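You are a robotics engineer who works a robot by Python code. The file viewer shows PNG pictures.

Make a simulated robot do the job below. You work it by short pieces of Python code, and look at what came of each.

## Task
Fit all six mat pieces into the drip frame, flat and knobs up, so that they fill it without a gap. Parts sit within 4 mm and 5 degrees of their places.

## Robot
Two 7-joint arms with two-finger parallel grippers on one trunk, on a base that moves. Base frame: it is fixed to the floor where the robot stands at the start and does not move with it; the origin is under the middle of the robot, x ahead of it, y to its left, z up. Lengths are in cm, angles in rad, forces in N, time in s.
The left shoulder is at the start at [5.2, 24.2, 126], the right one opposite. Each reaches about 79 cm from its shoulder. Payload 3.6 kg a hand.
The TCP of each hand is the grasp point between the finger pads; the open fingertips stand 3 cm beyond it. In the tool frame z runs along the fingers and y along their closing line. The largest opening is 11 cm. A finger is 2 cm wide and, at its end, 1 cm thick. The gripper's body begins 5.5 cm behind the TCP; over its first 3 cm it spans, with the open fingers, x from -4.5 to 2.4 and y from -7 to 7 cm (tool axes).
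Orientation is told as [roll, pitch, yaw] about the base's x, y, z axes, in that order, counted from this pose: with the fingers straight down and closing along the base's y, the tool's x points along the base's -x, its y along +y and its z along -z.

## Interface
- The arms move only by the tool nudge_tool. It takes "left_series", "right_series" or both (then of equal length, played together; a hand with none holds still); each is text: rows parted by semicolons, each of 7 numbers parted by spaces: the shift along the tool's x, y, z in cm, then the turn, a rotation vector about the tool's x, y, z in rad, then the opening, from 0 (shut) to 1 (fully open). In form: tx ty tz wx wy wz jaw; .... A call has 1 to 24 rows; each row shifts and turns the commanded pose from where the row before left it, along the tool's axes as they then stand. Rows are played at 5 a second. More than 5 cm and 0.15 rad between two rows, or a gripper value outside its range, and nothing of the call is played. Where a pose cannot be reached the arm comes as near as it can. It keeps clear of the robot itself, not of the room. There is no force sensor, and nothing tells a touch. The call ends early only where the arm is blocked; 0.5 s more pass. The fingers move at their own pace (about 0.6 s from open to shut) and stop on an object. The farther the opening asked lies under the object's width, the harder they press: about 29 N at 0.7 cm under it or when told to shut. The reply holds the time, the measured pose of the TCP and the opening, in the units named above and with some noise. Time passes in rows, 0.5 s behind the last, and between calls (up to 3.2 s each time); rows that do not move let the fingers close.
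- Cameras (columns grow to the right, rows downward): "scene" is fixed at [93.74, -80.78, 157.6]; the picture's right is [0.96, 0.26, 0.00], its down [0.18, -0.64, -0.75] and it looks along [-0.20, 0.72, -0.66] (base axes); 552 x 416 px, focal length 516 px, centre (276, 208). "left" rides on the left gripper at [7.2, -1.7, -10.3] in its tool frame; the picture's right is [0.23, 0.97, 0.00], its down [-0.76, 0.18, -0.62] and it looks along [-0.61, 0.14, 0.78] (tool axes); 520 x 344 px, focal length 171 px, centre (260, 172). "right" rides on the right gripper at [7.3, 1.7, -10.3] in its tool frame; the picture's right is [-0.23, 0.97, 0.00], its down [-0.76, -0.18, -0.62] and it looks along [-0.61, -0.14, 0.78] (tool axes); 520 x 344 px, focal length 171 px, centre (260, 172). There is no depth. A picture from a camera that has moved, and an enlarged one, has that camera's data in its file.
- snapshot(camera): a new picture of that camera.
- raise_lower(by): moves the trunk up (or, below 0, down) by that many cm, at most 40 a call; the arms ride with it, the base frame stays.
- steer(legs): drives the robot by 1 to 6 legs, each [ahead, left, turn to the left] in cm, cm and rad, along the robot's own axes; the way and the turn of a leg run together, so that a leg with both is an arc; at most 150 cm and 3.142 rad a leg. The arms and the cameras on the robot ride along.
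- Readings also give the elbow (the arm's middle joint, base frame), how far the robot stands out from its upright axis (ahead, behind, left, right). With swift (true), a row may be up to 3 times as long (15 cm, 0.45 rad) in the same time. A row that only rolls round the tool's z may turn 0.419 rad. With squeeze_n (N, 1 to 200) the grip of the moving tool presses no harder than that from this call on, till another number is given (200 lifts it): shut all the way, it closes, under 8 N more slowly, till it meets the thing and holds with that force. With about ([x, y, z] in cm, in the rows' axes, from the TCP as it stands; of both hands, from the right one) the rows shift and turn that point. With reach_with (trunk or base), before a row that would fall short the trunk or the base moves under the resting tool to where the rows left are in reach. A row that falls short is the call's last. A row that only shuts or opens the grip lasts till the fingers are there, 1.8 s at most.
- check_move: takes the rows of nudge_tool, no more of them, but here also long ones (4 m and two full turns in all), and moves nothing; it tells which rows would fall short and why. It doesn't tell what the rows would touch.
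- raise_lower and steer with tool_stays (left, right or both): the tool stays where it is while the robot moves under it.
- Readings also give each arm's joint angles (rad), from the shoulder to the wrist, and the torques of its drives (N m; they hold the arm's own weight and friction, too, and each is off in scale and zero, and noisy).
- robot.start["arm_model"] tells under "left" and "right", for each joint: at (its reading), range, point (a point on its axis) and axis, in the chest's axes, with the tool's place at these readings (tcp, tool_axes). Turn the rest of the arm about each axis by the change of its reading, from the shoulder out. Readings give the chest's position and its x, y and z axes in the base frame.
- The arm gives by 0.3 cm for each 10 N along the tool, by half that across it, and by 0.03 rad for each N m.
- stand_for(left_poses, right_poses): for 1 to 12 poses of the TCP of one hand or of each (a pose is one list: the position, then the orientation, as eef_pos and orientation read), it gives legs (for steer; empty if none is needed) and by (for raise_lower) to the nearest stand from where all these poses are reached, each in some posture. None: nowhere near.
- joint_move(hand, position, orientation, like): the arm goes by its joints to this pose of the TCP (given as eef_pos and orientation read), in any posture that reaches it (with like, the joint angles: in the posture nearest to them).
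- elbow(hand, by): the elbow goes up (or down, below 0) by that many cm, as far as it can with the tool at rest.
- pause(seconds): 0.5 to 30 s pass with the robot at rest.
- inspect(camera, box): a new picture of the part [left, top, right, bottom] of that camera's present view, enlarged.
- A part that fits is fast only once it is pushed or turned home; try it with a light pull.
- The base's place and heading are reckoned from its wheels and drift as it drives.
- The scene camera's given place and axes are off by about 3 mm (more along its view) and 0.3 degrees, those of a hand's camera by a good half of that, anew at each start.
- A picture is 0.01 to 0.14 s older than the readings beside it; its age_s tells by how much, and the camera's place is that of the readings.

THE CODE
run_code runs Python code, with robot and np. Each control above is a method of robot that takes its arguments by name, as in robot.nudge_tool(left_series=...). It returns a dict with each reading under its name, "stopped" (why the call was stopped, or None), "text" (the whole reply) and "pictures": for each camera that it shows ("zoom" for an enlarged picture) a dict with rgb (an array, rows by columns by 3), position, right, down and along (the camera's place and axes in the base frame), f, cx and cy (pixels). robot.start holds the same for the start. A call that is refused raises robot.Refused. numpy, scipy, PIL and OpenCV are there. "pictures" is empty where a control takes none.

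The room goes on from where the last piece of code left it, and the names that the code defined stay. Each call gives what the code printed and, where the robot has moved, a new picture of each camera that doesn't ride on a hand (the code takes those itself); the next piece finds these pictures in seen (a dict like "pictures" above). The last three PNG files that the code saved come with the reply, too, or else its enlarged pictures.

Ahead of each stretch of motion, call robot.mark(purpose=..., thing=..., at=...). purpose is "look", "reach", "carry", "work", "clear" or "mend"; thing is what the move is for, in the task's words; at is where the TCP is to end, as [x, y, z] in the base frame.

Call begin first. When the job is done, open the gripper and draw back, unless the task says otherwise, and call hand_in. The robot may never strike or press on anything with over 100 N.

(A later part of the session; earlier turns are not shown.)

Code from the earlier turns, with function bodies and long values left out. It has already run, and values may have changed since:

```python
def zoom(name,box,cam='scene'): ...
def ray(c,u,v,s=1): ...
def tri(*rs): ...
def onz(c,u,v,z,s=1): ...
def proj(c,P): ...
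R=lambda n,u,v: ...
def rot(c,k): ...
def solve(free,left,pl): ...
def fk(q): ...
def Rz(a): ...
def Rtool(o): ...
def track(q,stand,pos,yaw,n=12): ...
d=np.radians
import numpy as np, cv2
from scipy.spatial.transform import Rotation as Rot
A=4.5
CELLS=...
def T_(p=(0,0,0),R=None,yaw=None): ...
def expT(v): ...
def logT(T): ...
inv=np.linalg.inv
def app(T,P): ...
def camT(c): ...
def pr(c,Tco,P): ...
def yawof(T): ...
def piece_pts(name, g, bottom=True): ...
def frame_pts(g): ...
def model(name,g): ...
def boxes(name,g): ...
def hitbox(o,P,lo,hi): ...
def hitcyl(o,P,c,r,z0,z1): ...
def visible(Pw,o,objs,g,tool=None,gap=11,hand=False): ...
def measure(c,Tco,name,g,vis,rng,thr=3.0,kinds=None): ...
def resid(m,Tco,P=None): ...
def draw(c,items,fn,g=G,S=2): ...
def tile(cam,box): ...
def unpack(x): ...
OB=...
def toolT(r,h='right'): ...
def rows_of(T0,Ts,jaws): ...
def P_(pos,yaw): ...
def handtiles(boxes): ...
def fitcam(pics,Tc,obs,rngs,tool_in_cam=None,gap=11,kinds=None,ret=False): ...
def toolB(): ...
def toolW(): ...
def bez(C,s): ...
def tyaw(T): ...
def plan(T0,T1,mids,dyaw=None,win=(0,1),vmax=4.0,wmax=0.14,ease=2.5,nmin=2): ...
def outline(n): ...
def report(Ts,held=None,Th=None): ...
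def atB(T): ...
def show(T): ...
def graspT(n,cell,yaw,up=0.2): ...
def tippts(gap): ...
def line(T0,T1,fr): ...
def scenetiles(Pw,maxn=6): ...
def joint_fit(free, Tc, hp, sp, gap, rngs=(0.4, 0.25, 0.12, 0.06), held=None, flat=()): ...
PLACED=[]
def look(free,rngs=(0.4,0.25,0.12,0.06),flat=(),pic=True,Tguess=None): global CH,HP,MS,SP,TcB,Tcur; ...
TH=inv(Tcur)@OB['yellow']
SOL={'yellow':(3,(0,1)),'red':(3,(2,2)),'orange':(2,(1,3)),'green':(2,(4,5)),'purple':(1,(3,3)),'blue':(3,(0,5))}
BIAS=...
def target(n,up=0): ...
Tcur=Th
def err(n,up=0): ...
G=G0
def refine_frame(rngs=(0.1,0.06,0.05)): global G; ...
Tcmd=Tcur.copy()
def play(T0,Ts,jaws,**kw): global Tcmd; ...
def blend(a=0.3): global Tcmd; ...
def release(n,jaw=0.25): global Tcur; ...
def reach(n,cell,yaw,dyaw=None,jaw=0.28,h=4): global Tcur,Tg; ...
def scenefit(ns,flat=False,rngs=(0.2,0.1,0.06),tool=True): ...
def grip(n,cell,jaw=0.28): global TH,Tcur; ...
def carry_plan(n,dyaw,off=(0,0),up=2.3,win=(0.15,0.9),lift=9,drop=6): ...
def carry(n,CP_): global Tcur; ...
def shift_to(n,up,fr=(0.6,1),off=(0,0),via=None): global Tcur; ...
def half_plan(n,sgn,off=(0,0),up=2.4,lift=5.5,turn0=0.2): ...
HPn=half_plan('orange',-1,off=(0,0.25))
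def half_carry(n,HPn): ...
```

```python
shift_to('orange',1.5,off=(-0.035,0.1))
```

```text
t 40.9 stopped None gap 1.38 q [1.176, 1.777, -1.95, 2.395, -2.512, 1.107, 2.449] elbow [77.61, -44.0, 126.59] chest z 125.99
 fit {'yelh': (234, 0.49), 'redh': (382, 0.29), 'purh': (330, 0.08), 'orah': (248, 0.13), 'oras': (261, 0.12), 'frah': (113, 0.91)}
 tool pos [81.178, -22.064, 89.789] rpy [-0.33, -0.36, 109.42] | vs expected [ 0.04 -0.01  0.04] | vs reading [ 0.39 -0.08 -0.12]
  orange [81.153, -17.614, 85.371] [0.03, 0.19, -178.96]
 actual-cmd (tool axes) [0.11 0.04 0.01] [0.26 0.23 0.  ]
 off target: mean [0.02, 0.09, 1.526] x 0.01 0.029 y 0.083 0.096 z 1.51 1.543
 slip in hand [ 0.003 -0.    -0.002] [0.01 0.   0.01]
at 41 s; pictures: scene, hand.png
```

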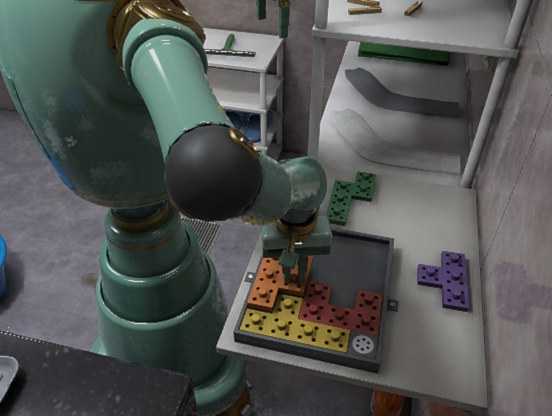

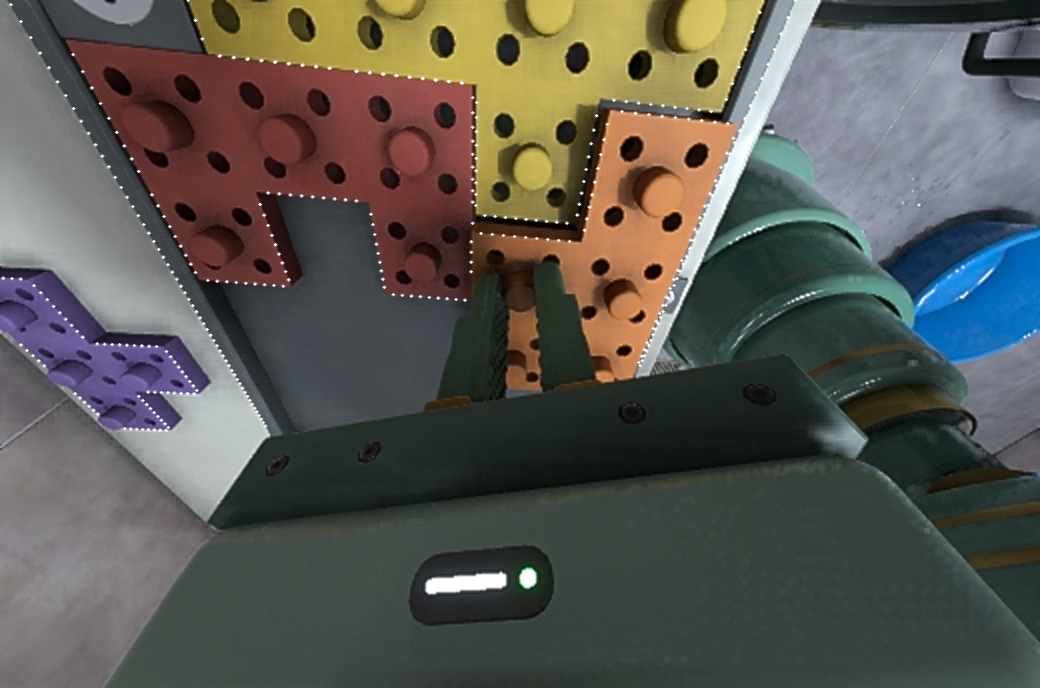

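```python
shift_to('orange',0.0,off=(-0.04,-0.08),via=[(0.9,(-0.01,0.09)),(0.3,(-0.02,0.03))])
```

```text
t 41.8 stopped None gap 1.38 q [1.161, 1.737, -1.981, 2.354, -2.527, 1.061, 2.489] elbow [78.56, -43.35, 125.88] chest z 125.99
 fit {'yelh': (245, 0.55), 'redh': (364, 0.32), 'purh': (258, 0.1), 'orah': (234, 0.12), 'oras': (239, 0.12), 'frah': (95, 0.85)}
 tool pos [81.127, -22.154, 88.262] rpy [0.08, -0.41, 109.49] | vs expected [-0.01  0.08  0.01] | vs reading [ 0.36 -0.05 -0.04]
  orange [81.068, -17.706, 83.85] [-0.03, -0.19, -178.89]
 actual-cmd (tool axes) [0.02 0.01 0.  ] [-0.03  0.22  0.01]
 off target: mean [-0.063, -0.003, 0.019] x -0.065 -0.061 y -0.004 -0.002 z 0.001 0.035
 slip in hand [-0.002 -0.005  0.012] [-0.14  0.03 -0.01]
at 42 s; pictures: scene, hand.png
```

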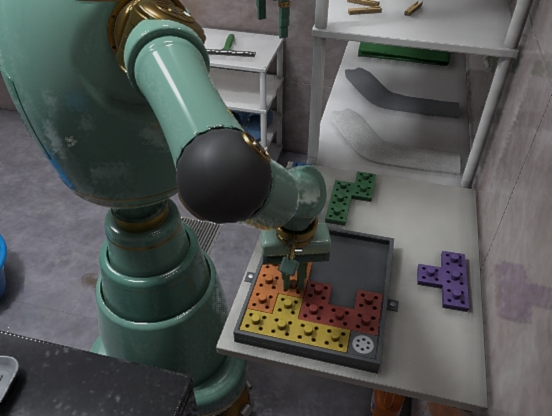

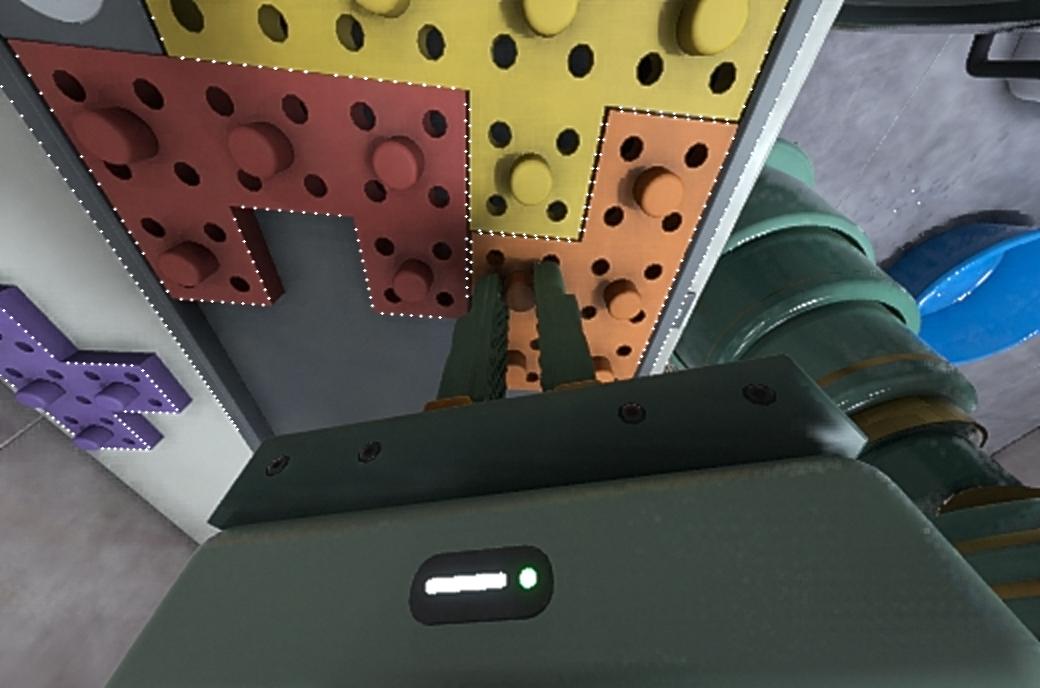

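```python
release('orange')
reach('green',(0,2),-225,h=2)
look([],(0.6,0.35,0.2,0.1,0.06));blend()
sp=scenefit(['yellow','red','orange'])
```

```text
t 43.4 stopped None gap 2.81 q [1.262, 1.831, -1.97, 2.428, -2.47, 1.175, 2.363] elbow [76.02, -45.07, 127.26] chest z 126.45
rows 11 hand max x 92.3 max y 16.6
 xy [(81, -21), (82, -19), (82, -15), (82, -11), (83, -7), (83, -3), (84, 1), (84, 5), (85, 8), (85, 10), (85, 10)]
every row is in reach
t 46.0 stopped None gap 3.12 q [1.344, 0.712, -1.765, 1.798, -2.337, 1.478, 2.229] elbow [89.98, -16.07, 117.41] chest z 126.07
 fit {'bluh': (353, 0.11), 'greh': (461, 0.16)}
 tool pos [84.755, 9.92, 88.613] rpy [0.05, 0.09, 135.07] | vs expected [-0.15  0.01 -0.02] | vs reading [ 0.33 -0.05  0.03]
 actual-cmd (tool axes) [-0.12  0.1   0.02] [-0.05  0.09 -0.07]
yellow 486 med 0.14 [ 76.808 -26.785  83.842] [ -0.     0.02 -88.83]
 off target: mean [-0.036, 0.028, 0.002] x -0.04 -0.033 y 0.021 0.035 z -0.0 0.004
red 610 med 0.10 [ 85.724 -22.225  83.85 ] [  0.02  -0.02 -88.7 ]
 off target: mean [-0.057, -0.099, 0.014] x -0.072 -0.045 y -0.119 -0.078 z 0.01 0.017
orange 465 med 0.09 [ 81.069 -17.718  83.841] [   0.01    0.01 -178.87]
 off target: mean [-0.06, -0.016, 0.003] x -0.061 -0.059 y -0.017 -0.015 z 0.002 0.004
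at 46 s; pictures: scene, hand.png
```

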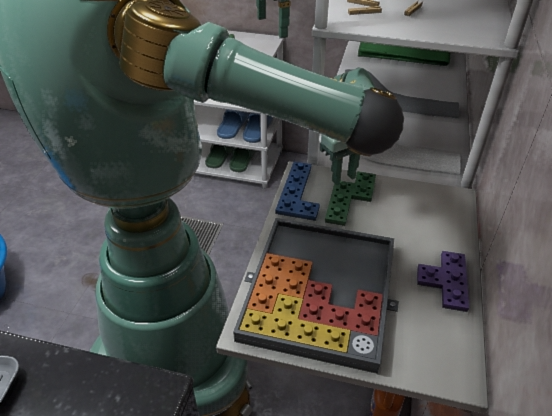

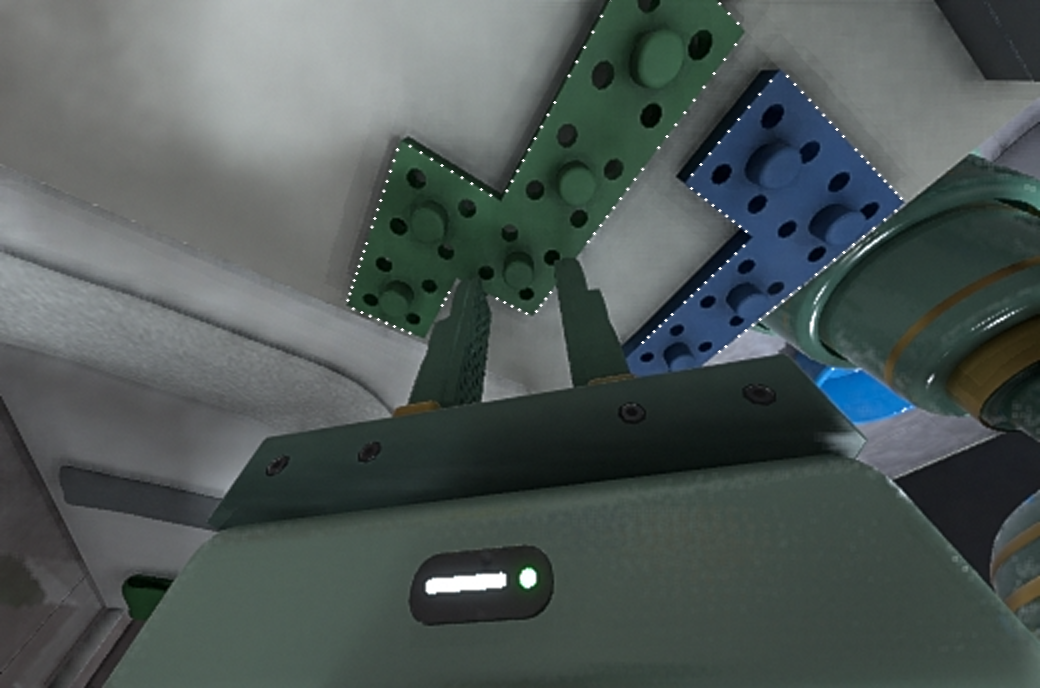

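```python
def gridcells(n):
    k,o=SOL[n];return [(a+o[0],b+o[1]) for a,b in rot(CELLS[n],k)]
def cellT(n,gc):
    k,o=SOL[n];c=CELLS[n][gridcells(n).index(gc)]
    return inv(OB['frame'])@OB[n]@T_([c[0]*A,c[1]*A,0],yaw=-k*np.pi/2)
def gaps(n):
    out={};h=A/2-G['s']
    own={gc:m for m in PLACED if m!=n for gc in gridcells(m)}
    for gc in gridcells(n):
        for dn,e in (('+x',(1,0)),('-x',(-1,0)),('+y',(0,1)),('-y',(0,-1))):
            nb=(gc[0]+e[0],gc[1]+e[1]);e=np.array([*e,0.]);t=np.array([-e[1],e[0],0])
            P=app(cellT(n,gc),[e*h+t*h,e*h-t*h])
            if nb in own: g=-(app(inv(cellT(own[nb],nb)),P)@e)-h;who=own[nb]
            elif not(0<=nb[0]<5 and 0<=nb[1]<6): g=(G['ix'] if e[0] else G['iy'])-P@e;who='wall'
            else: continue
            out[dn+' '+who]=min(out.get(dn+' '+who,9),round(float(g.min()),3))
    print(' gaps',dict(sorted(out.items())))
for n in PLACED: gaps(n)
BIAS['green']=(-0.03,-0.03)
grip('green',(0,2))
HPn=half_plan('green',+1,off=(0,0.08))
```

```text
gaps {'+x red': 0.133, '+y orange': 0.098, '+y red': -0.006, '-x orange': 0.181, '-x wall': 0.117, '-y wall': 0.125}
 gaps {'+x wall': 0.168, '-x orange': 0.18, '-x yellow': 0.133, '-y yellow': -0.006}
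 gaps {'+x red': 0.18, '+x yellow': 0.181, '-x wall': 0.052, '-y yellow': 0.098}
t 47.3 stopped None gap 1.36 q [1.3, 0.696, -1.766, 1.751, -2.353, 1.44, 2.227] elbow [89.84, -16.09, 116.43] chest z 126.07
 fit {'bluh': (321, 0.11), 'greh': (420, 0.18), 'gres': (383, 0.07)}
 tool pos [84.898, 9.925, 86.597] rpy [-0.02, 0.07, 135.09] | vs expected [-0.01  0.02 -0.04] | vs reading [ 0.23  0.06 -0.08]
  green [85.085, 0.924, 82.253] [0.02, 0.03, 1.02]
 actual-cmd (tool axes) [-0.1   0.06  0.05] [-0.01  0.13 -0.07]
knob in tool [ 0.018 -0.016  3.158]
rows 27 hand max x 101.7 max y 16.6
 piece max x 103.3 max y 16.7 under z [83.4, 85.3, 86.9, 87.8, 88.2, 88.6, 89.0, 89.5, 89.7, 89.7, 89.7, 89.7, 89.7, 89.7, 89.7, 89.7, 89.7, 89.7, 89.7, 89.7, 89.7, 89.7, 89.3, 88.5, 87.4, 86.6, 86.2]
 xy [(85, 10), (85, 10), (85, 9), (85, 8), (86, 8), (86, 7), (87, 5), (87, 4), (88, 2), (88, 1), (89, -1), (89, -2), (90, -4), (91, -6), (91, -7), (92, -9), (92, -10), (93, -12), (93, -13), (93, -14), (94, -15), (94, -16), (94, -16), (95, -17), (95, -17), (95, -17), (95, -17)]
max turn 0.14087685728209595
every row is in reach
at 47 s; pictures: scene, hand.png
```

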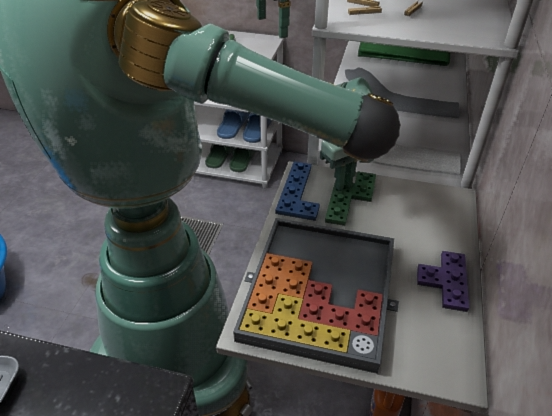

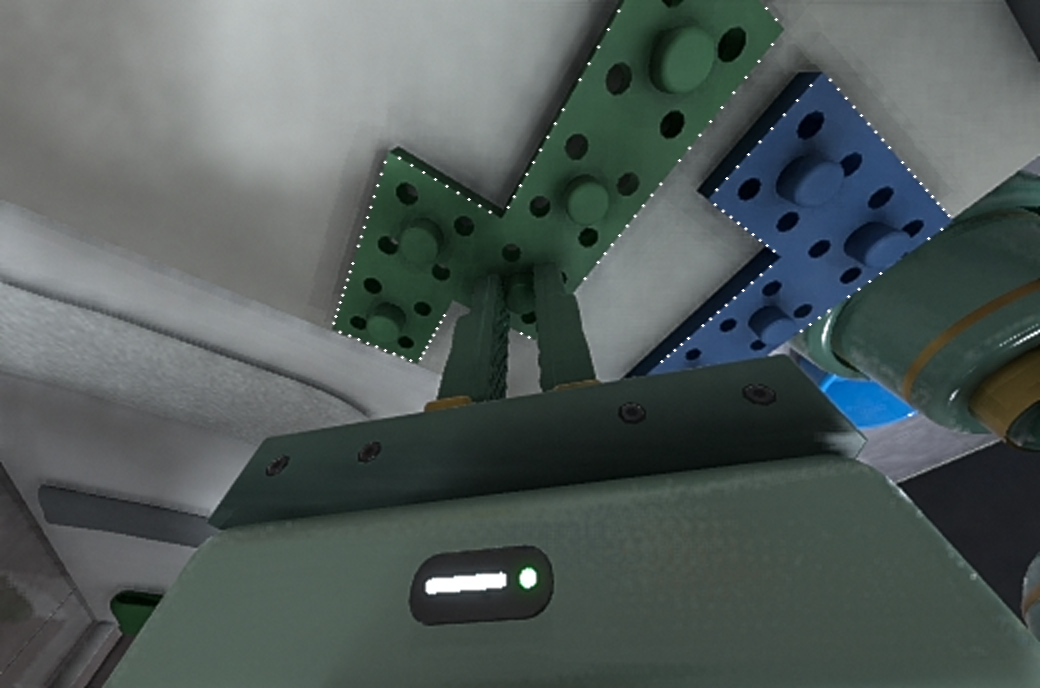

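```python
half_carry('green',HPn);gaps('green')
```

```text
t 48.6 stopped None gap 1.36 q [1.429, 0.787, -1.775, 1.887, -2.292, 1.515, 2.011] elbow [90.6, -18.04, 119.96] chest z 126.07
t 53.6 stopped None gap 1.36 q [1.611, 1.511, -2.101, 1.953, -2.15, 1.225, -1.478] elbow [83.76, -38.47, 124.48] chest z 126.37
 fit {'greh': (421, 0.2), 'gres': (373, 0.1), 'yelh': (313, 0.13), 'redh': (185, 0.25), 'purh': (397, 0.11), 'orah': (287, 0.15), 'frah': (75, 0.8)}
 tool pos [94.69, -17.287, 90.581] rpy [-0.22, 0.02, -44.95] | vs expected [0.03 0.07 0.  ] | vs reading [ 0.06  0.05 -0.12]
  green [94.488, -8.297, 86.205] [0.21, -0.08, -178.96]
 actual-cmd (tool axes) [ 0.03  0.07 -0.  ] [ 0.19 -0.09  0.15]
 off target: mean [0.021, 0.143, 2.395] x 0.009 0.034 y 0.137 0.15 z 2.355 2.433
 slip in hand [ 0.014 -0.002 -0.005] [0.02 0.   0.07]
 gaps {'+x red': 0.093, '+x wall': 0.149, '+y wall': 0.04, '-x red': 0.13, '-y red': 0.336}
at 54 s; pictures: scene, hand.png
```

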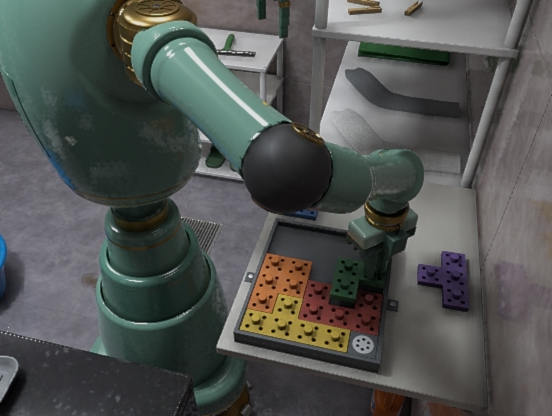

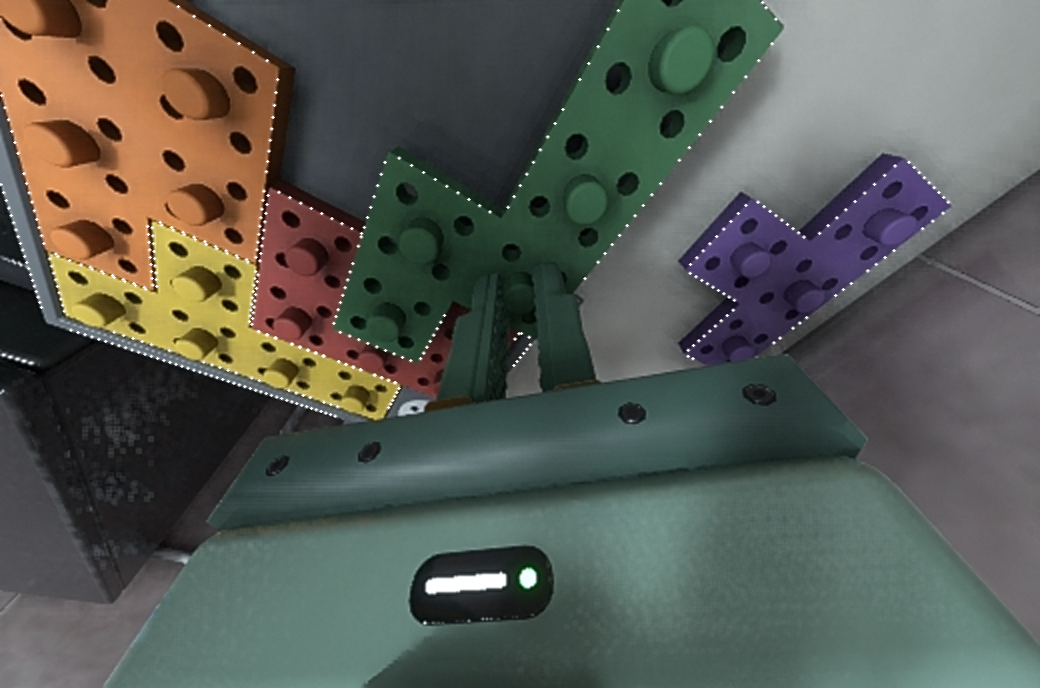

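```python
shift_to('green',1.55,off=(0,0.0));gaps('green')
```

```text
t 54.3 stopped None gap 1.36 q [1.588, 1.503, -2.11, 1.93, -2.133, 1.18, -1.473] elbow [83.84, -38.56, 124.47] chest z 126.37
 fit {'greh': (418, 0.18), 'gres': (365, 0.1), 'yelh': (305, 0.13), 'redh': (195, 0.26), 'purh': (364, 0.11), 'orah': (263, 0.18), 'frah': (82, 0.96)}
 tool pos [94.762, -17.482, 89.66] rpy [-0.05, 0.45, -44.97] | vs expected [ 0.09 -0.04 -0.07] | vs reading [ 0.22  0.17 -0.13]
  green [94.55, -8.461, 85.351] [-0.21, -0.22, -178.96]
 actual-cmd (tool axes) [-0.07  0.09  0.07] [0.16 0.27 0.21]
 off target: mean [0.078, -0.022, 1.493] x 0.066 0.092 y -0.028 -0.015 z 1.463 1.529
 slip in hand [ 0.     0.001 -0.001] [0.01 0.03 0.02]
 gaps {'+x red': 0.037, '+x wall': 0.091, '+y wall': 0.205, '-x red': 0.187, '-y red': 0.171}
at 54 s; pictures: scene, hand.png
```

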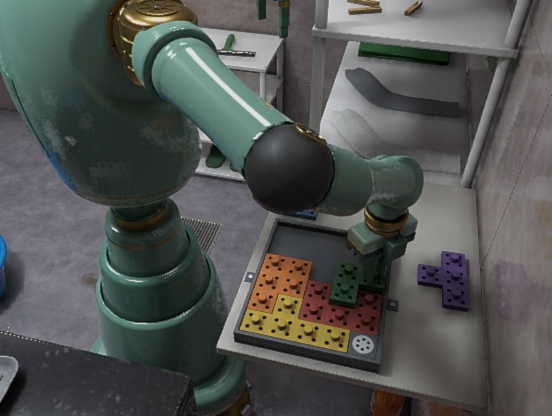

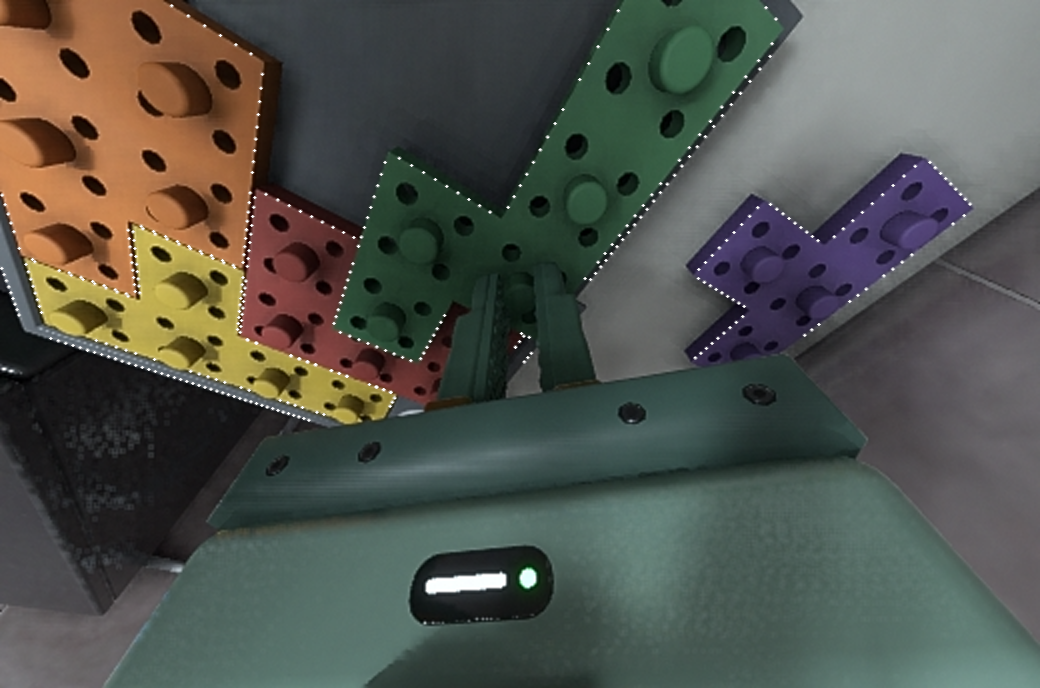

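```python
shift_to('green',0.0,off=(0.09,-0.1),via=[(1.32,(0.02,-0.02)),(0.8,(0.02,-0.03)),(0.3,(0.05,-0.06))]);gaps('green')
```

```text
t 55.4 stopped None gap 1.36 q [1.552, 1.475, -2.122, 1.906, -2.135, 1.117, -1.445] elbow [84.02, -37.96, 123.91] chest z 126.38
 fit {'greh': (419, 0.2), 'gres': (351, 0.1), 'yelh': (284, 0.15), 'redh': (211, 0.46), 'purh': (323, 0.14), 'orah': (213, 0.23), 'frah': (64, 1.05)}
 tool pos [94.741, -17.575, 88.192] rpy [0.18, 0.13, -44.46] | vs expected [-0.02 -0.03  0.01] | vs reading [ 0.2   0.07 -0.09]
  green [94.456, -8.564, 83.854] [-0.01, 0.05, -178.33]
 actual-cmd (tool axes) [-0.06  0.03  0.04] [-0.08  0.2  -0.26]
 off target: mean [0.063, -0.143, 0.014] x -0.028 0.144 y -0.19 -0.105 z 0.009 0.018
 slip in hand [ 0.021  0.003 -0.017] [ 0.13 -0.12  0.12]
 gaps {'+x red': -0.021, '+x wall': 0.083, '+y wall': 0.289, '-x red': 0.235, '-y red': 0.037}
at 55 s; pictures: scene, hand.png
```

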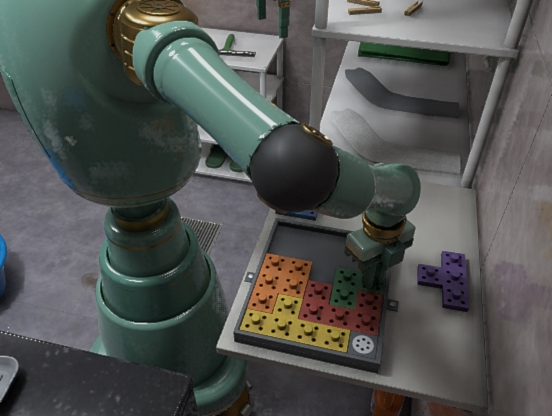

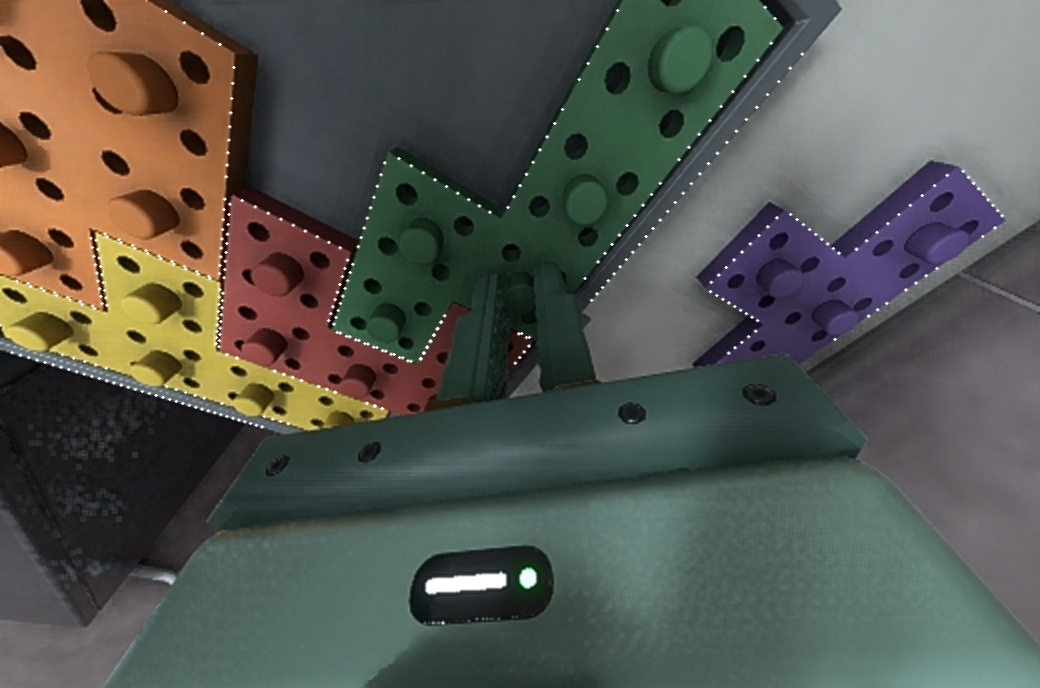

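```python
T1=T_(Tcur[:3,3],Rz(d(-0.55))@Tcur[:3,:3]);THg=inv(Tcur)@OB['green']
play(Tcur,[T1],0);Tcur=T1;OB['green']=T1@THg
release('green')
reach('purple',(0,1),-88,h=1.5)
look([],(0.6,0.35,0.2,0.1,0.06));blend()
sp=scenefit(['yellow','red','orange','green'])
for n in PLACED: gaps(n)
```

```text
t 56.1 stopped None gap 1.39 q [1.55, 1.473, -2.121, 1.902, -2.135, 1.119, -1.433] elbow [84.02, -37.96, 123.91] chest z 126.38
t 57.6 stopped None gap 2.76 q [1.607, 1.548, -2.059, 1.977, -2.157, 1.267, -1.506] elbow [82.54, -39.38, 124.59] chest z 126.37
rows 9 hand max x 112.2 max y -1.5
 xy [(96, -17), (97, -16), (98, -15), (100, -15), (101, -14), (102, -13), (104, -12), (105, -11), (105, -11)]
every row is in reach
t 59.7 stopped None gap 3.06 q [1.515, 1.152, -2.005, 1.422, -1.862, 1.18, -0.944] elbow [89.03, -28.99, 122.94] chest z 126.4
 fit {'greh': (191, 0.26), 'purh': (331, 0.29), 'orah': (80, 0.17), 'frah': (11, 0.78)}
 tool pos [104.983, -11.029, 88.724] rpy [-0.25, 0.46, -88.13] | vs expected [-0.1   0.11  0.09] | vs reading [0.26 0.31 0.05]
 actual-cmd (tool axes) [ 0.11 -0.1  -0.09] [0.25 0.46 0.13]
yellow 429 med 0.14 [ 76.808 -26.786  83.844] [ -0.     0.02 -88.83]
 off target: mean [-0.036, 0.026, 0.003] x -0.04 -0.033 y 0.02 0.033 z 0.001 0.006
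red 532 med 0.10 [ 85.748 -22.223  83.849] [  0.01  -0.   -88.72]
 off target: mean [-0.033, -0.099, 0.011] x -0.047 -0.022 y -0.117 -0.08 z 0.01 0.012
orange 416 med 0.09 [ 81.068 -17.715  83.837] [   0.01    0.01 -178.86]
 off target: mean [-0.061, -0.013, -0.001] x -0.062 -0.059 y -0.014 -0.012 z -0.002 0.0
green 386 med 0.09 [94.623 -8.521 83.834] [  -0.01    0.01 -179.06]
 off target: mean [0.138, -0.081, -0.006] x 0.111 0.168 y -0.093 -0.065 z -0.008 -0.003
 gaps {'+x red': 0.157, '+y orange': 0.103, '+y red': -0.003, '-x orange': 0.182, '-x wall': 0.117, '-y wall': 0.123}
 gaps {'+x green': 0.207, '+x wall': 0.145, '+y green': 0.108, '-x green': 0.01, '-x orange': 0.206, '-x yellow': 0.157, '-y yellow': -0.002}
 gaps {'+x red': 0.206, '+x yellow': 0.182, '-x wall': 0.051, '-y yellow': 0.103}
 gaps {'+x red': 0.01, '+x wall': 0.016, '+y wall': 0.263, '-x red': 0.207, '-y red': 0.108}
at 60 s; pictures: scene, hand.png
```

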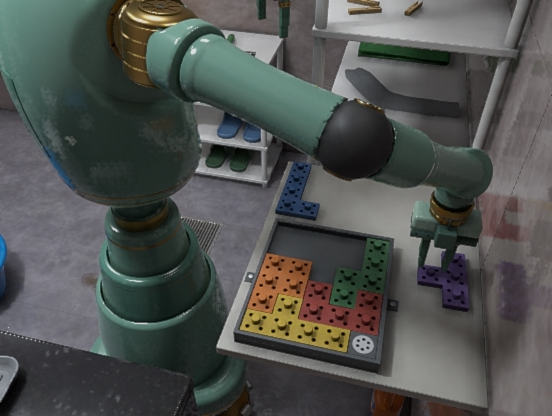

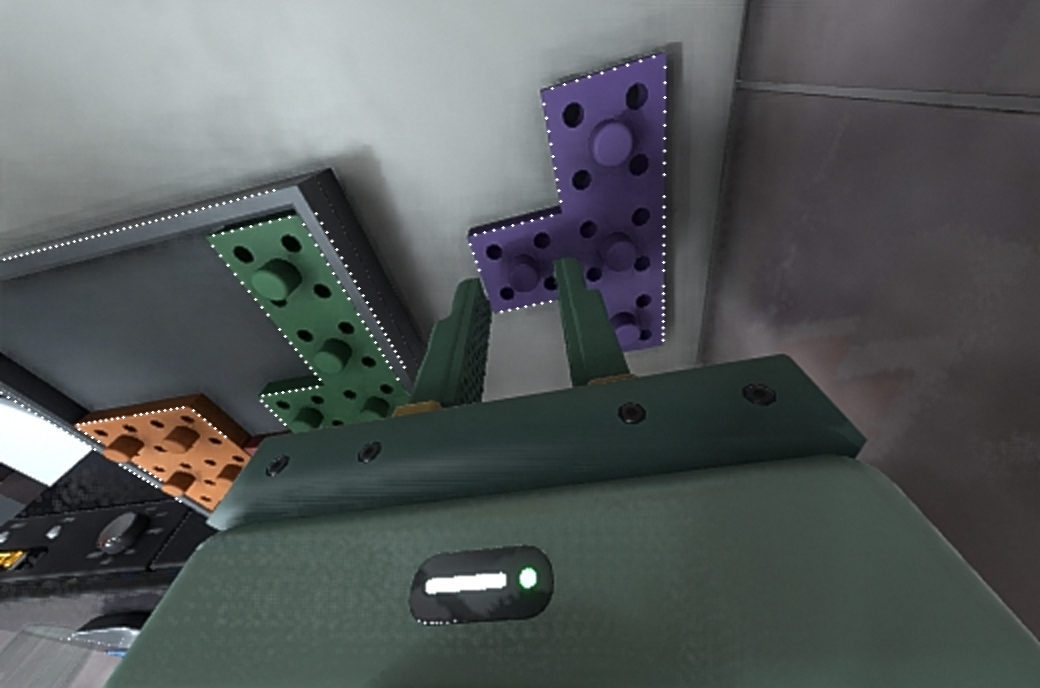

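```python
BIAS['purple']=(0.0,0.0)
grip('purple',(0,1))
CP_=carry_plan('purple',88,off=(0,0.1),win=(0.2,0.88),lift=8)
```

```text
t 61.1 stopped None gap 1.39 q [1.457, 1.122, -2.0, 1.372, -1.85, 1.121, -0.934] elbow [89.3, -28.39, 122.08] chest z 126.4
 fit {'greh': (144, 0.13), 'purh': (283, 0.18), 'purs': (252, 0.08), 'frah': (25, 0.66)}
 tool pos [105.249, -11.203, 86.552] rpy [0.22, -0.22, -88.14] | vs expected [ 0.17 -0.07 -0.08] | vs reading [ 0.28  0.3  -0.08]
  purple [105.471, -15.575, 82.227] [0.03, 0.0, 2.99]
 actual-cmd (tool axes) [0.02 0.09 0.02] [-0.05  0.1   0.11]
knob in tool [ 0.134 -0.021  3.14 ]
rows 16 hand max x 112.2 max y -1.5
 piece max x 112.2 max y -4.1 under z [83.3, 85.7, 88.6, 89.6, 90.1, 90.5, 90.7, 90.9, 91.0, 91.0, 90.9, 90.7, 90.2, 88.6, 86.8, 86.1]
 xy [(105, -11), (105, -11), (103, -12), (100, -13), (99, -13), (97, -14), (96, -14), (94, -15), (93, -15), (92, -16), (90, -16), (89, -16), (88, -17), (86, -17), (86, -17), (86, -17)]
every row is in reach
at 61 s; pictures: scene, hand.png
```

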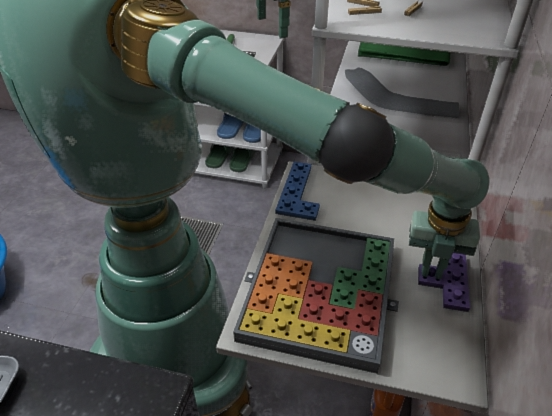

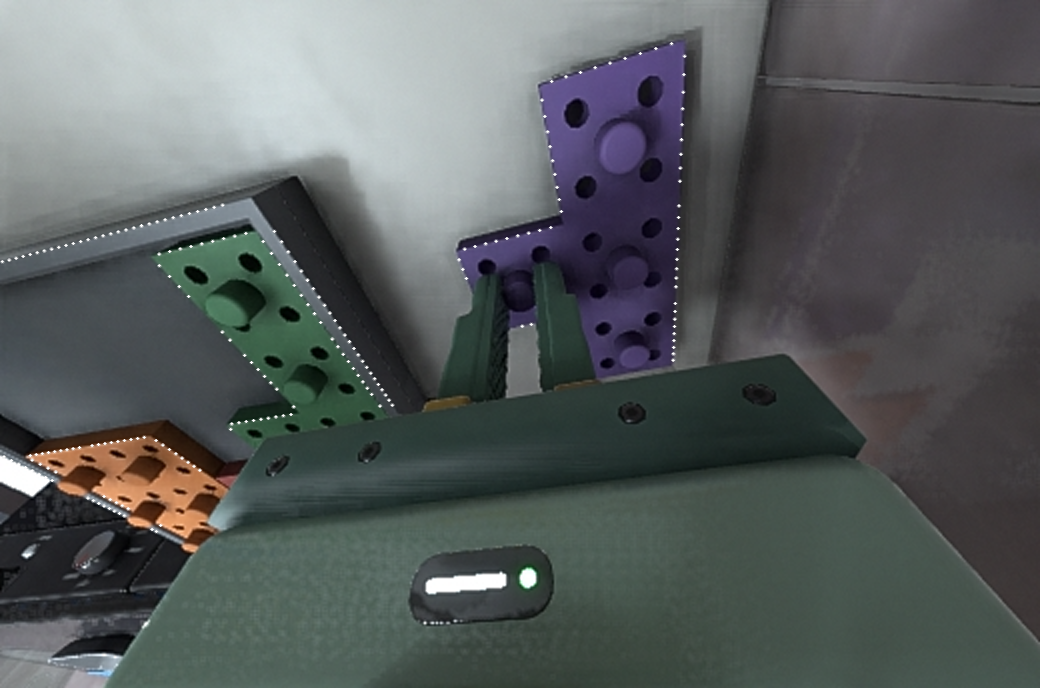

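```python
carry('purple',CP_);gaps('purple')
```

```text
t 64.8 stopped None gap 1.39 q [1.496, 1.625, -2.087, 2.279, -2.407, 1.255, -2.002] elbow [81.12, -41.3, 124.1] chest z 125.99
 fit {'bluh': (19, 0.37), 'greh': (60, 0.34), 'yelh': (356, 0.23), 'redh': (193, 0.18), 'purh': (283, 0.19), 'purs': (207, 0.15), 'orah': (346, 0.25), 'frah': (156, 0.28)}
 tool pos [85.793, -17.579, 90.351] rpy [-0.24, -0.35, 0.17] | vs expected [ 0.01 -0.1  -0.11] | vs reading [ 0.16 -0.06 -0.12]
  purple [90.175, -17.52, 86.041] [-0.01, 0.44, 91.32]
 actual-cmd (tool axes) [-0.01 -0.11  0.11] [ 0.46 -0.1  -0.19]
 off target: mean [-0.004, -0.042, 2.176] x -0.016 0.015 y -0.065 -0.019 z 2.149 2.219
 slip in hand [-0.     0.005  0.005] [ 0.08 -0.03  0.02]
 gaps {'+x green': 0.202, '-x orange': 0.224, '-y green': 0.183, '-y orange': 0.099, '-y red': 0.219}
at 65 s; pictures: scene, hand.png
```

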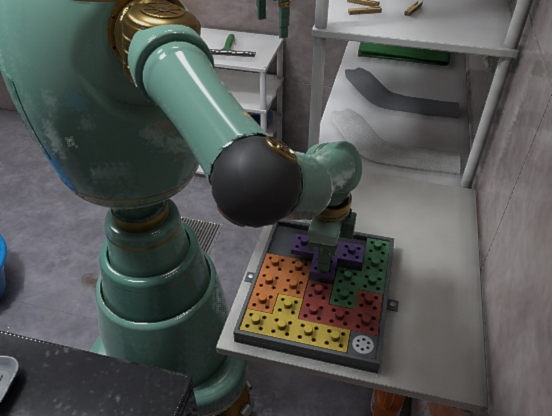

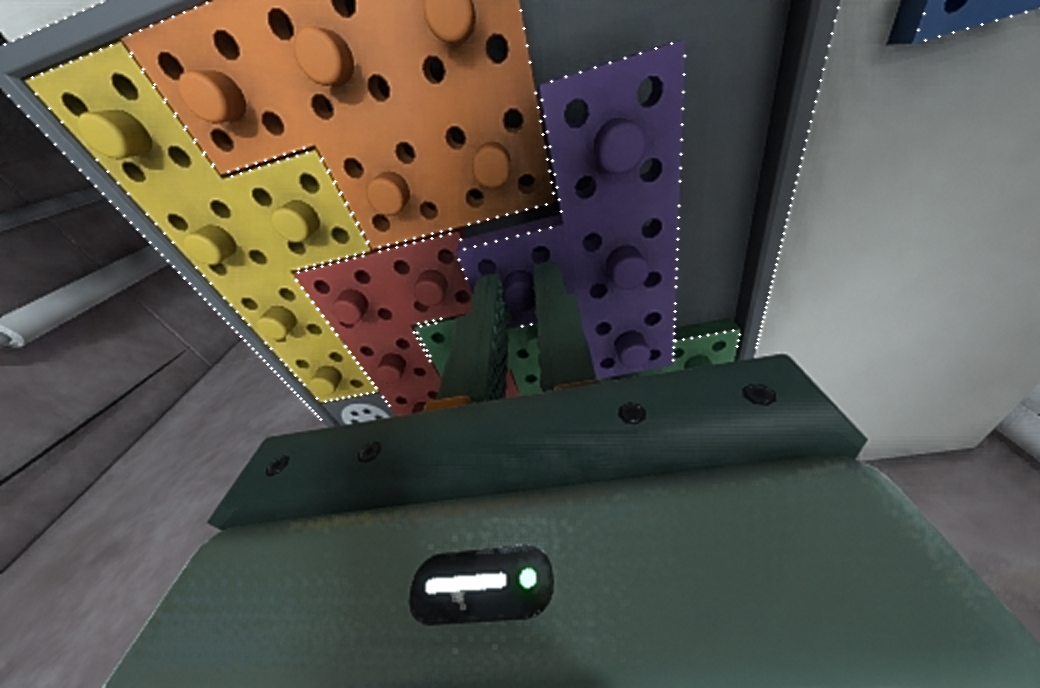

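```python
shift_to('purple',0.0,off=(0.11,-0.13),via=[(1.6,(0.0,0.04)),(0.85,(0.01,0.04)),(0.3,(0.06,-0.05))]);gaps('purple')
```

```text
t 65.9 stopped None gap 1.39 q [1.452, 1.583, -2.119, 2.227, -2.414, 1.159, -1.948] elbow [81.89, -40.64, 123.91] chest z 125.99
 fit {'bluh': (6, 1.11), 'greh': (20, 0.23), 'yelh': (343, 0.28), 'redh': (138, 0.29), 'purh': (270, 0.19), 'purs': (173, 0.11), 'orah': (327, 0.3), 'frah': (88, 1.02)}
 tool pos [85.906, -17.712, 88.167] rpy [0.16, -0.22, 0.2] | vs expected [ 0.01 -0.01  0.02] | vs reading [ 0.23  0.02 -0.15]
  purple [90.281, -17.619, 83.843] [0.08, -0.01, 91.37]
 actual-cmd (tool axes) [-0.01 -0.1   0.06] [ 0.36  0.04 -0.35]
 off target: mean [0.097, -0.147, 0.012] x 0.083 0.121 y -0.175 -0.118 z 0.002 0.022
 slip in hand [ 0.003 -0.004 -0.004] [-0.02 -0.05  0.02]
 gaps {'+x green': 0.095, '-x orange': 0.326, '-y green': 0.08, '-y orange': -0.011, '-y red': 0.113}
at 66 s; pictures: scene, hand.png
```

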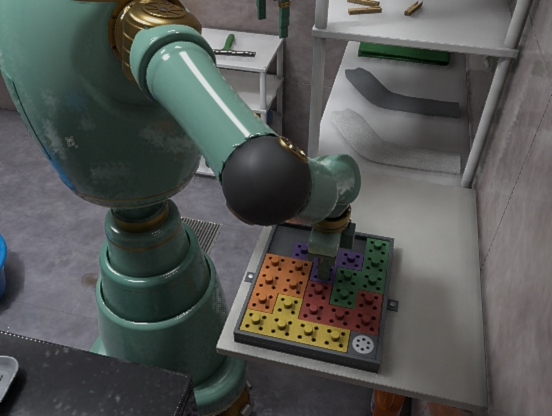

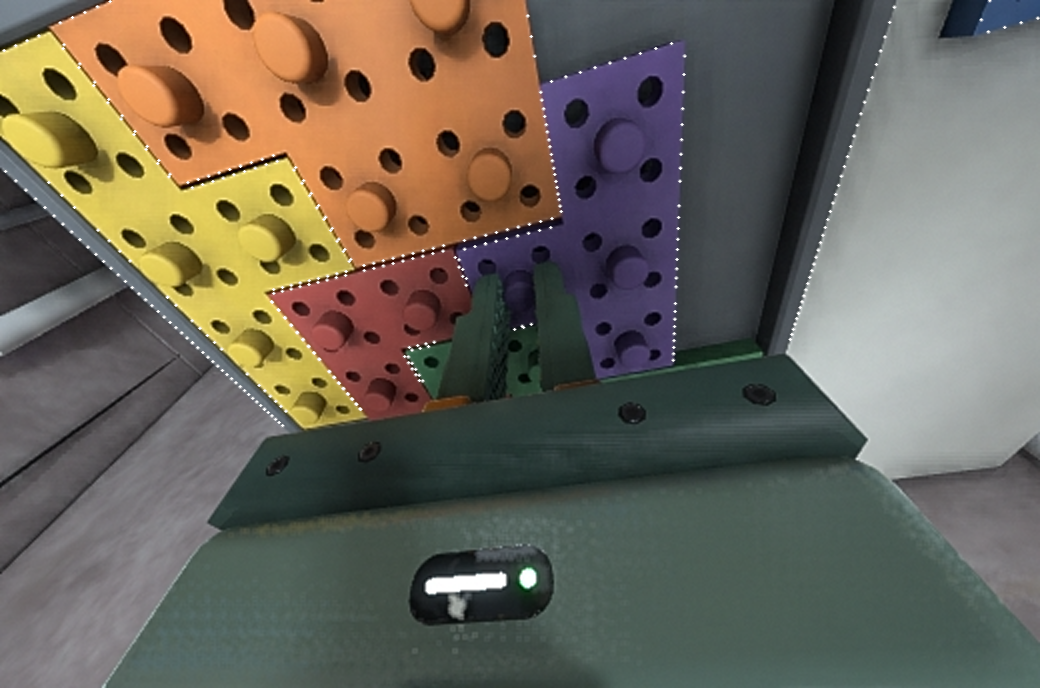

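```python
release('purple')
reach('blue',(0,1),1.1,h=2)
look([],(0.6,0.35,0.2,0.1,0.06));blend()
sp=scenefit(['yellow','red','orange','green','purple'])
for n in PLACED: gaps(n)
```

```text
t 67.5 stopped None gap 2.77 q [1.489, 1.663, -2.033, 2.307, -2.384, 1.293, -2.039] elbow [80.12, -42.03, 124.59] chest z 125.99
rows 9 hand max x 90.3 max y 12.2
 xy [(85, -17), (84, -14), (82, -11), (80, -7), (78, -3), (76, 1), (75, 4), (74, 5), (74, 5)]
every row is in reach
t 69.8 stopped None gap 3.07 q [1.342, 0.707, -1.929, 2.168, -2.552, 1.508, -1.3] elbow [90.27, -16.07, 117.26] chest z 126.33
 fit {'bluh': (399, 0.11), 'purh': (40, 0.45), 'orah': (215, 0.1), 'frah': (65, 0.19)}
 tool pos [74.029, 5.137, 88.616] rpy [0.05, -0.21, 1.07] | vs expected [-0.17 -0.06 -0.02] | vs reading [ 0.13 -0.01 -0.15]
 actual-cmd (tool axes) [ 0.17 -0.06  0.02] [-0.05 -0.21  0.03]
yellow 429 med 0.13 [ 76.808 -26.787  83.844] [ -0.     0.02 -88.83]
 off target: mean [-0.036, 0.026, 0.004] x -0.04 -0.033 y 0.02 0.033 z 0.002 0.006
red 532 med 0.10 [ 85.749 -22.227  83.854] [  0.01  -0.01 -88.72]
 off target: mean [-0.032, -0.103, 0.018] x -0.046 -0.021 y -0.122 -0.085 z 0.015 0.02
orange 416 med 0.09 [ 81.068 -17.726  83.839] [   0.01    0.01 -178.87]
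 off target: mean [-0.061, -0.024, 0.0] x -0.062 -0.06 y -0.024 -0.023 z -0.001 0.002
green 386 med 0.08 [94.621 -8.535 83.847] [   0.     -0.01 -179.05]
 off target: mean [0.138, -0.094, 0.01] x 0.113 0.165 y -0.106 -0.08 z 0.008 0.011
purple 379 med 0.07 [ 90.266 -17.622  83.823] [-0.   -0.01 91.23]
 off target: mean [0.09, -0.138, -0.015] x 0.084 0.1 y -0.151 -0.126 z -0.016 -0.014
 gaps {'+x red': 0.158, '+y orange': 0.092, '+y red': -0.007, '-x orange': 0.182, '-x wall': 0.117, '-y wall': 0.123}
 gaps {'+x green': 0.208, '+x wall': 0.145, '+y green': 0.101, '+y purple': 0.127, '-x green': 0.011, '-x orange': 0.207, '-x yellow': 0.158, '-y yellow': -0.006}
 gaps {'+x purple': 0.315, '+x red': 0.207, '+x yellow': 0.182, '+y purple': 0.024, '-x wall': 0.052, '-y yellow': 0.092}
 gaps {'+x red': 0.011, '+x wall': 0.018, '+y purple': 0.097, '+y wall': 0.277, '-x purple': 0.117, '-x red': 0.208, '-y red': 0.1}
 gaps {'+x green': 0.117, '-x orange': 0.315, '-y green': 0.097, '-y orange': 0.024, '-y red': 0.127}
at 70 s; pictures: scene, hand.png
```

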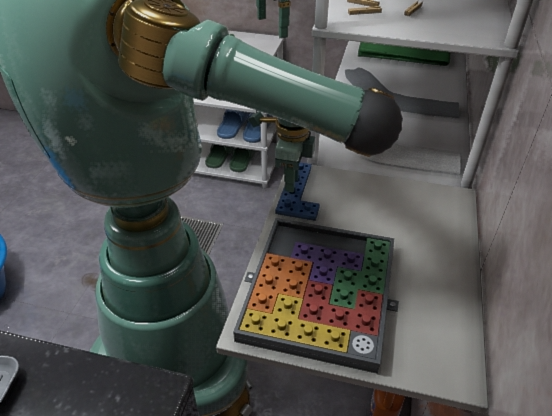

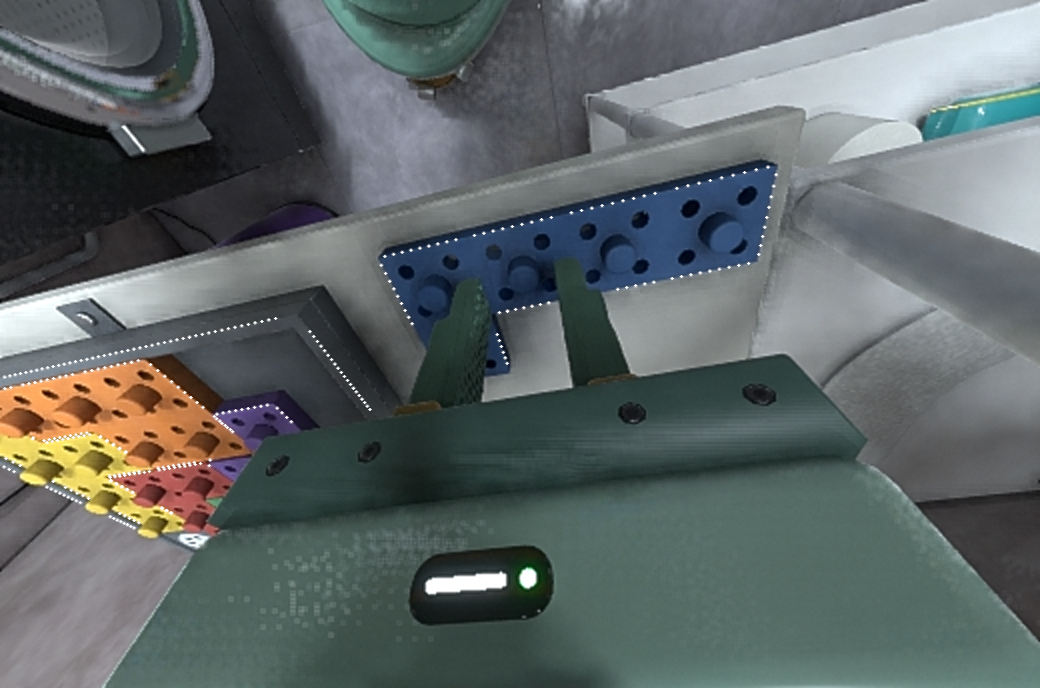

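```python
BIAS['blue']=(0.01,0.0)
grip('blue',(0,1))
CP_=carry_plan('blue',-90,off=(0,0.03),win=(0.18,0.86),lift=8)
```

```text
t 71.1 stopped None gap 1.33 q [1.302, 0.696, -1.937, 2.11, -2.56, 1.464, -1.309] elbow [89.63, -16.41, 116.63] chest z 126.32
 fit {'bluh': (366, 0.11), 'blus': (266, 0.09), 'orah': (99, 0.09), 'frah': (52, 0.24)}
 tool pos [74.347, 5.207, 86.594] rpy [-0.15, 0.13, 1.01] | vs expected [ 0.15  0.01 -0.04] | vs reading [ 0.07  0.05 -0.01]
  blue [74.306, 0.681, 82.262] [0.01, -0.12, 1.11]
 actual-cmd (tool axes) [-0.03 -0.03  0.05] [ 0.12 -0.02  0.08]
knob in tool [ 0.123 -0.017  3.149]
rows 16 hand max x 88.1 max y 12.3
 piece max x 92.2 max y 16.4 under z [83.4, 85.8, 88.7, 89.6, 90.1, 90.4, 90.7, 90.8, 91.0, 91.0, 91.0, 90.8, 90.3, 88.6, 86.8, 86.1]
 xy [(74, 5), (74, 5), (75, 3), (76, 2), (76, 1), (77, 0), (77, -1), (78, -2), (78, -3), (79, -4), (79, -5), (80, -6), (80, -7), (81, -8), (81, -9), (81, -9)]
every row is in reach
at 71 s; pictures: scene, hand.png
```

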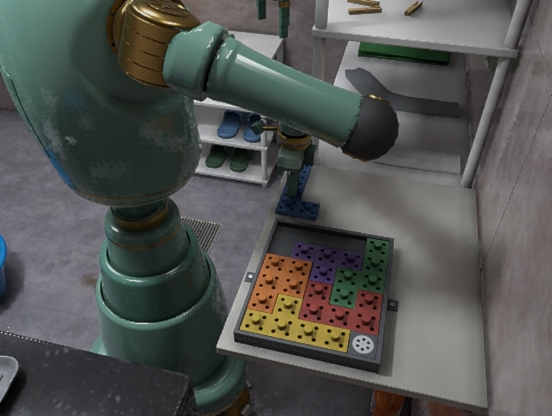

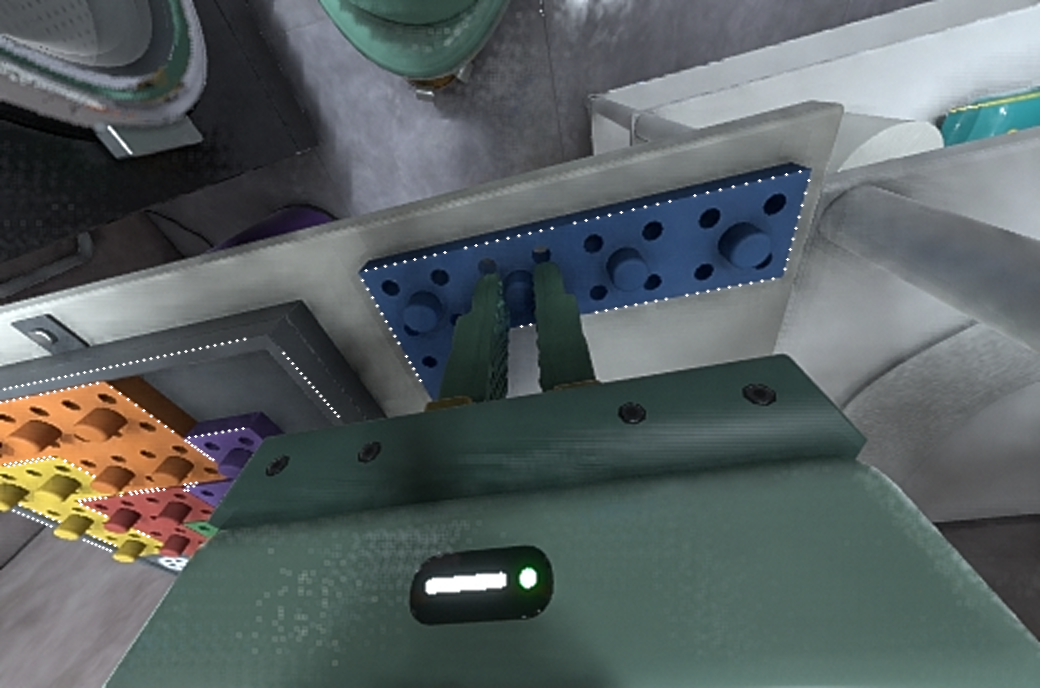

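```python
carry('blue',CP_);gaps('blue')
```

```text
t 74.6 stopped None gap 1.33 q [1.117, 1.318, -1.698, 2.342, -2.562, 1.442, -0.157] elbow [85.76, -34.6, 120.33] chest z 126.33
 fit {'bluh': (359, 0.15), 'blus': (506, 0.11), 'greh': (162, 0.18), 'purh': (94, 0.31), 'frah': (106, 0.92)}
 tool pos [81.139, -8.856, 90.35] rpy [-0.12, 0.19, -89.04] | vs expected [ 0.11 -0.08 -0.12] | vs reading [ 0.16  0.15 -0.17]
  blue [76.614, -8.799, 86.019] [0.05, 0.04, -88.94]
 actual-cmd (tool axes) [-0.08  0.11  0.12] [-0.04 -0.06  0.07]
 off target: mean [0.109, -0.048, 2.184] x 0.102 0.112 y -0.06 -0.039 z 2.174 2.195
 slip in hand [-0.007 -0.001  0.003] [0.01 0.1  0.  ]
 gaps {'+x green': 0.127, '+x purple': 0.088, '+y wall': 0.192, '-x wall': 0.265, '-y orange': 0.131, '-y purple': 0.188}
at 75 s; pictures: scene, hand.png
```

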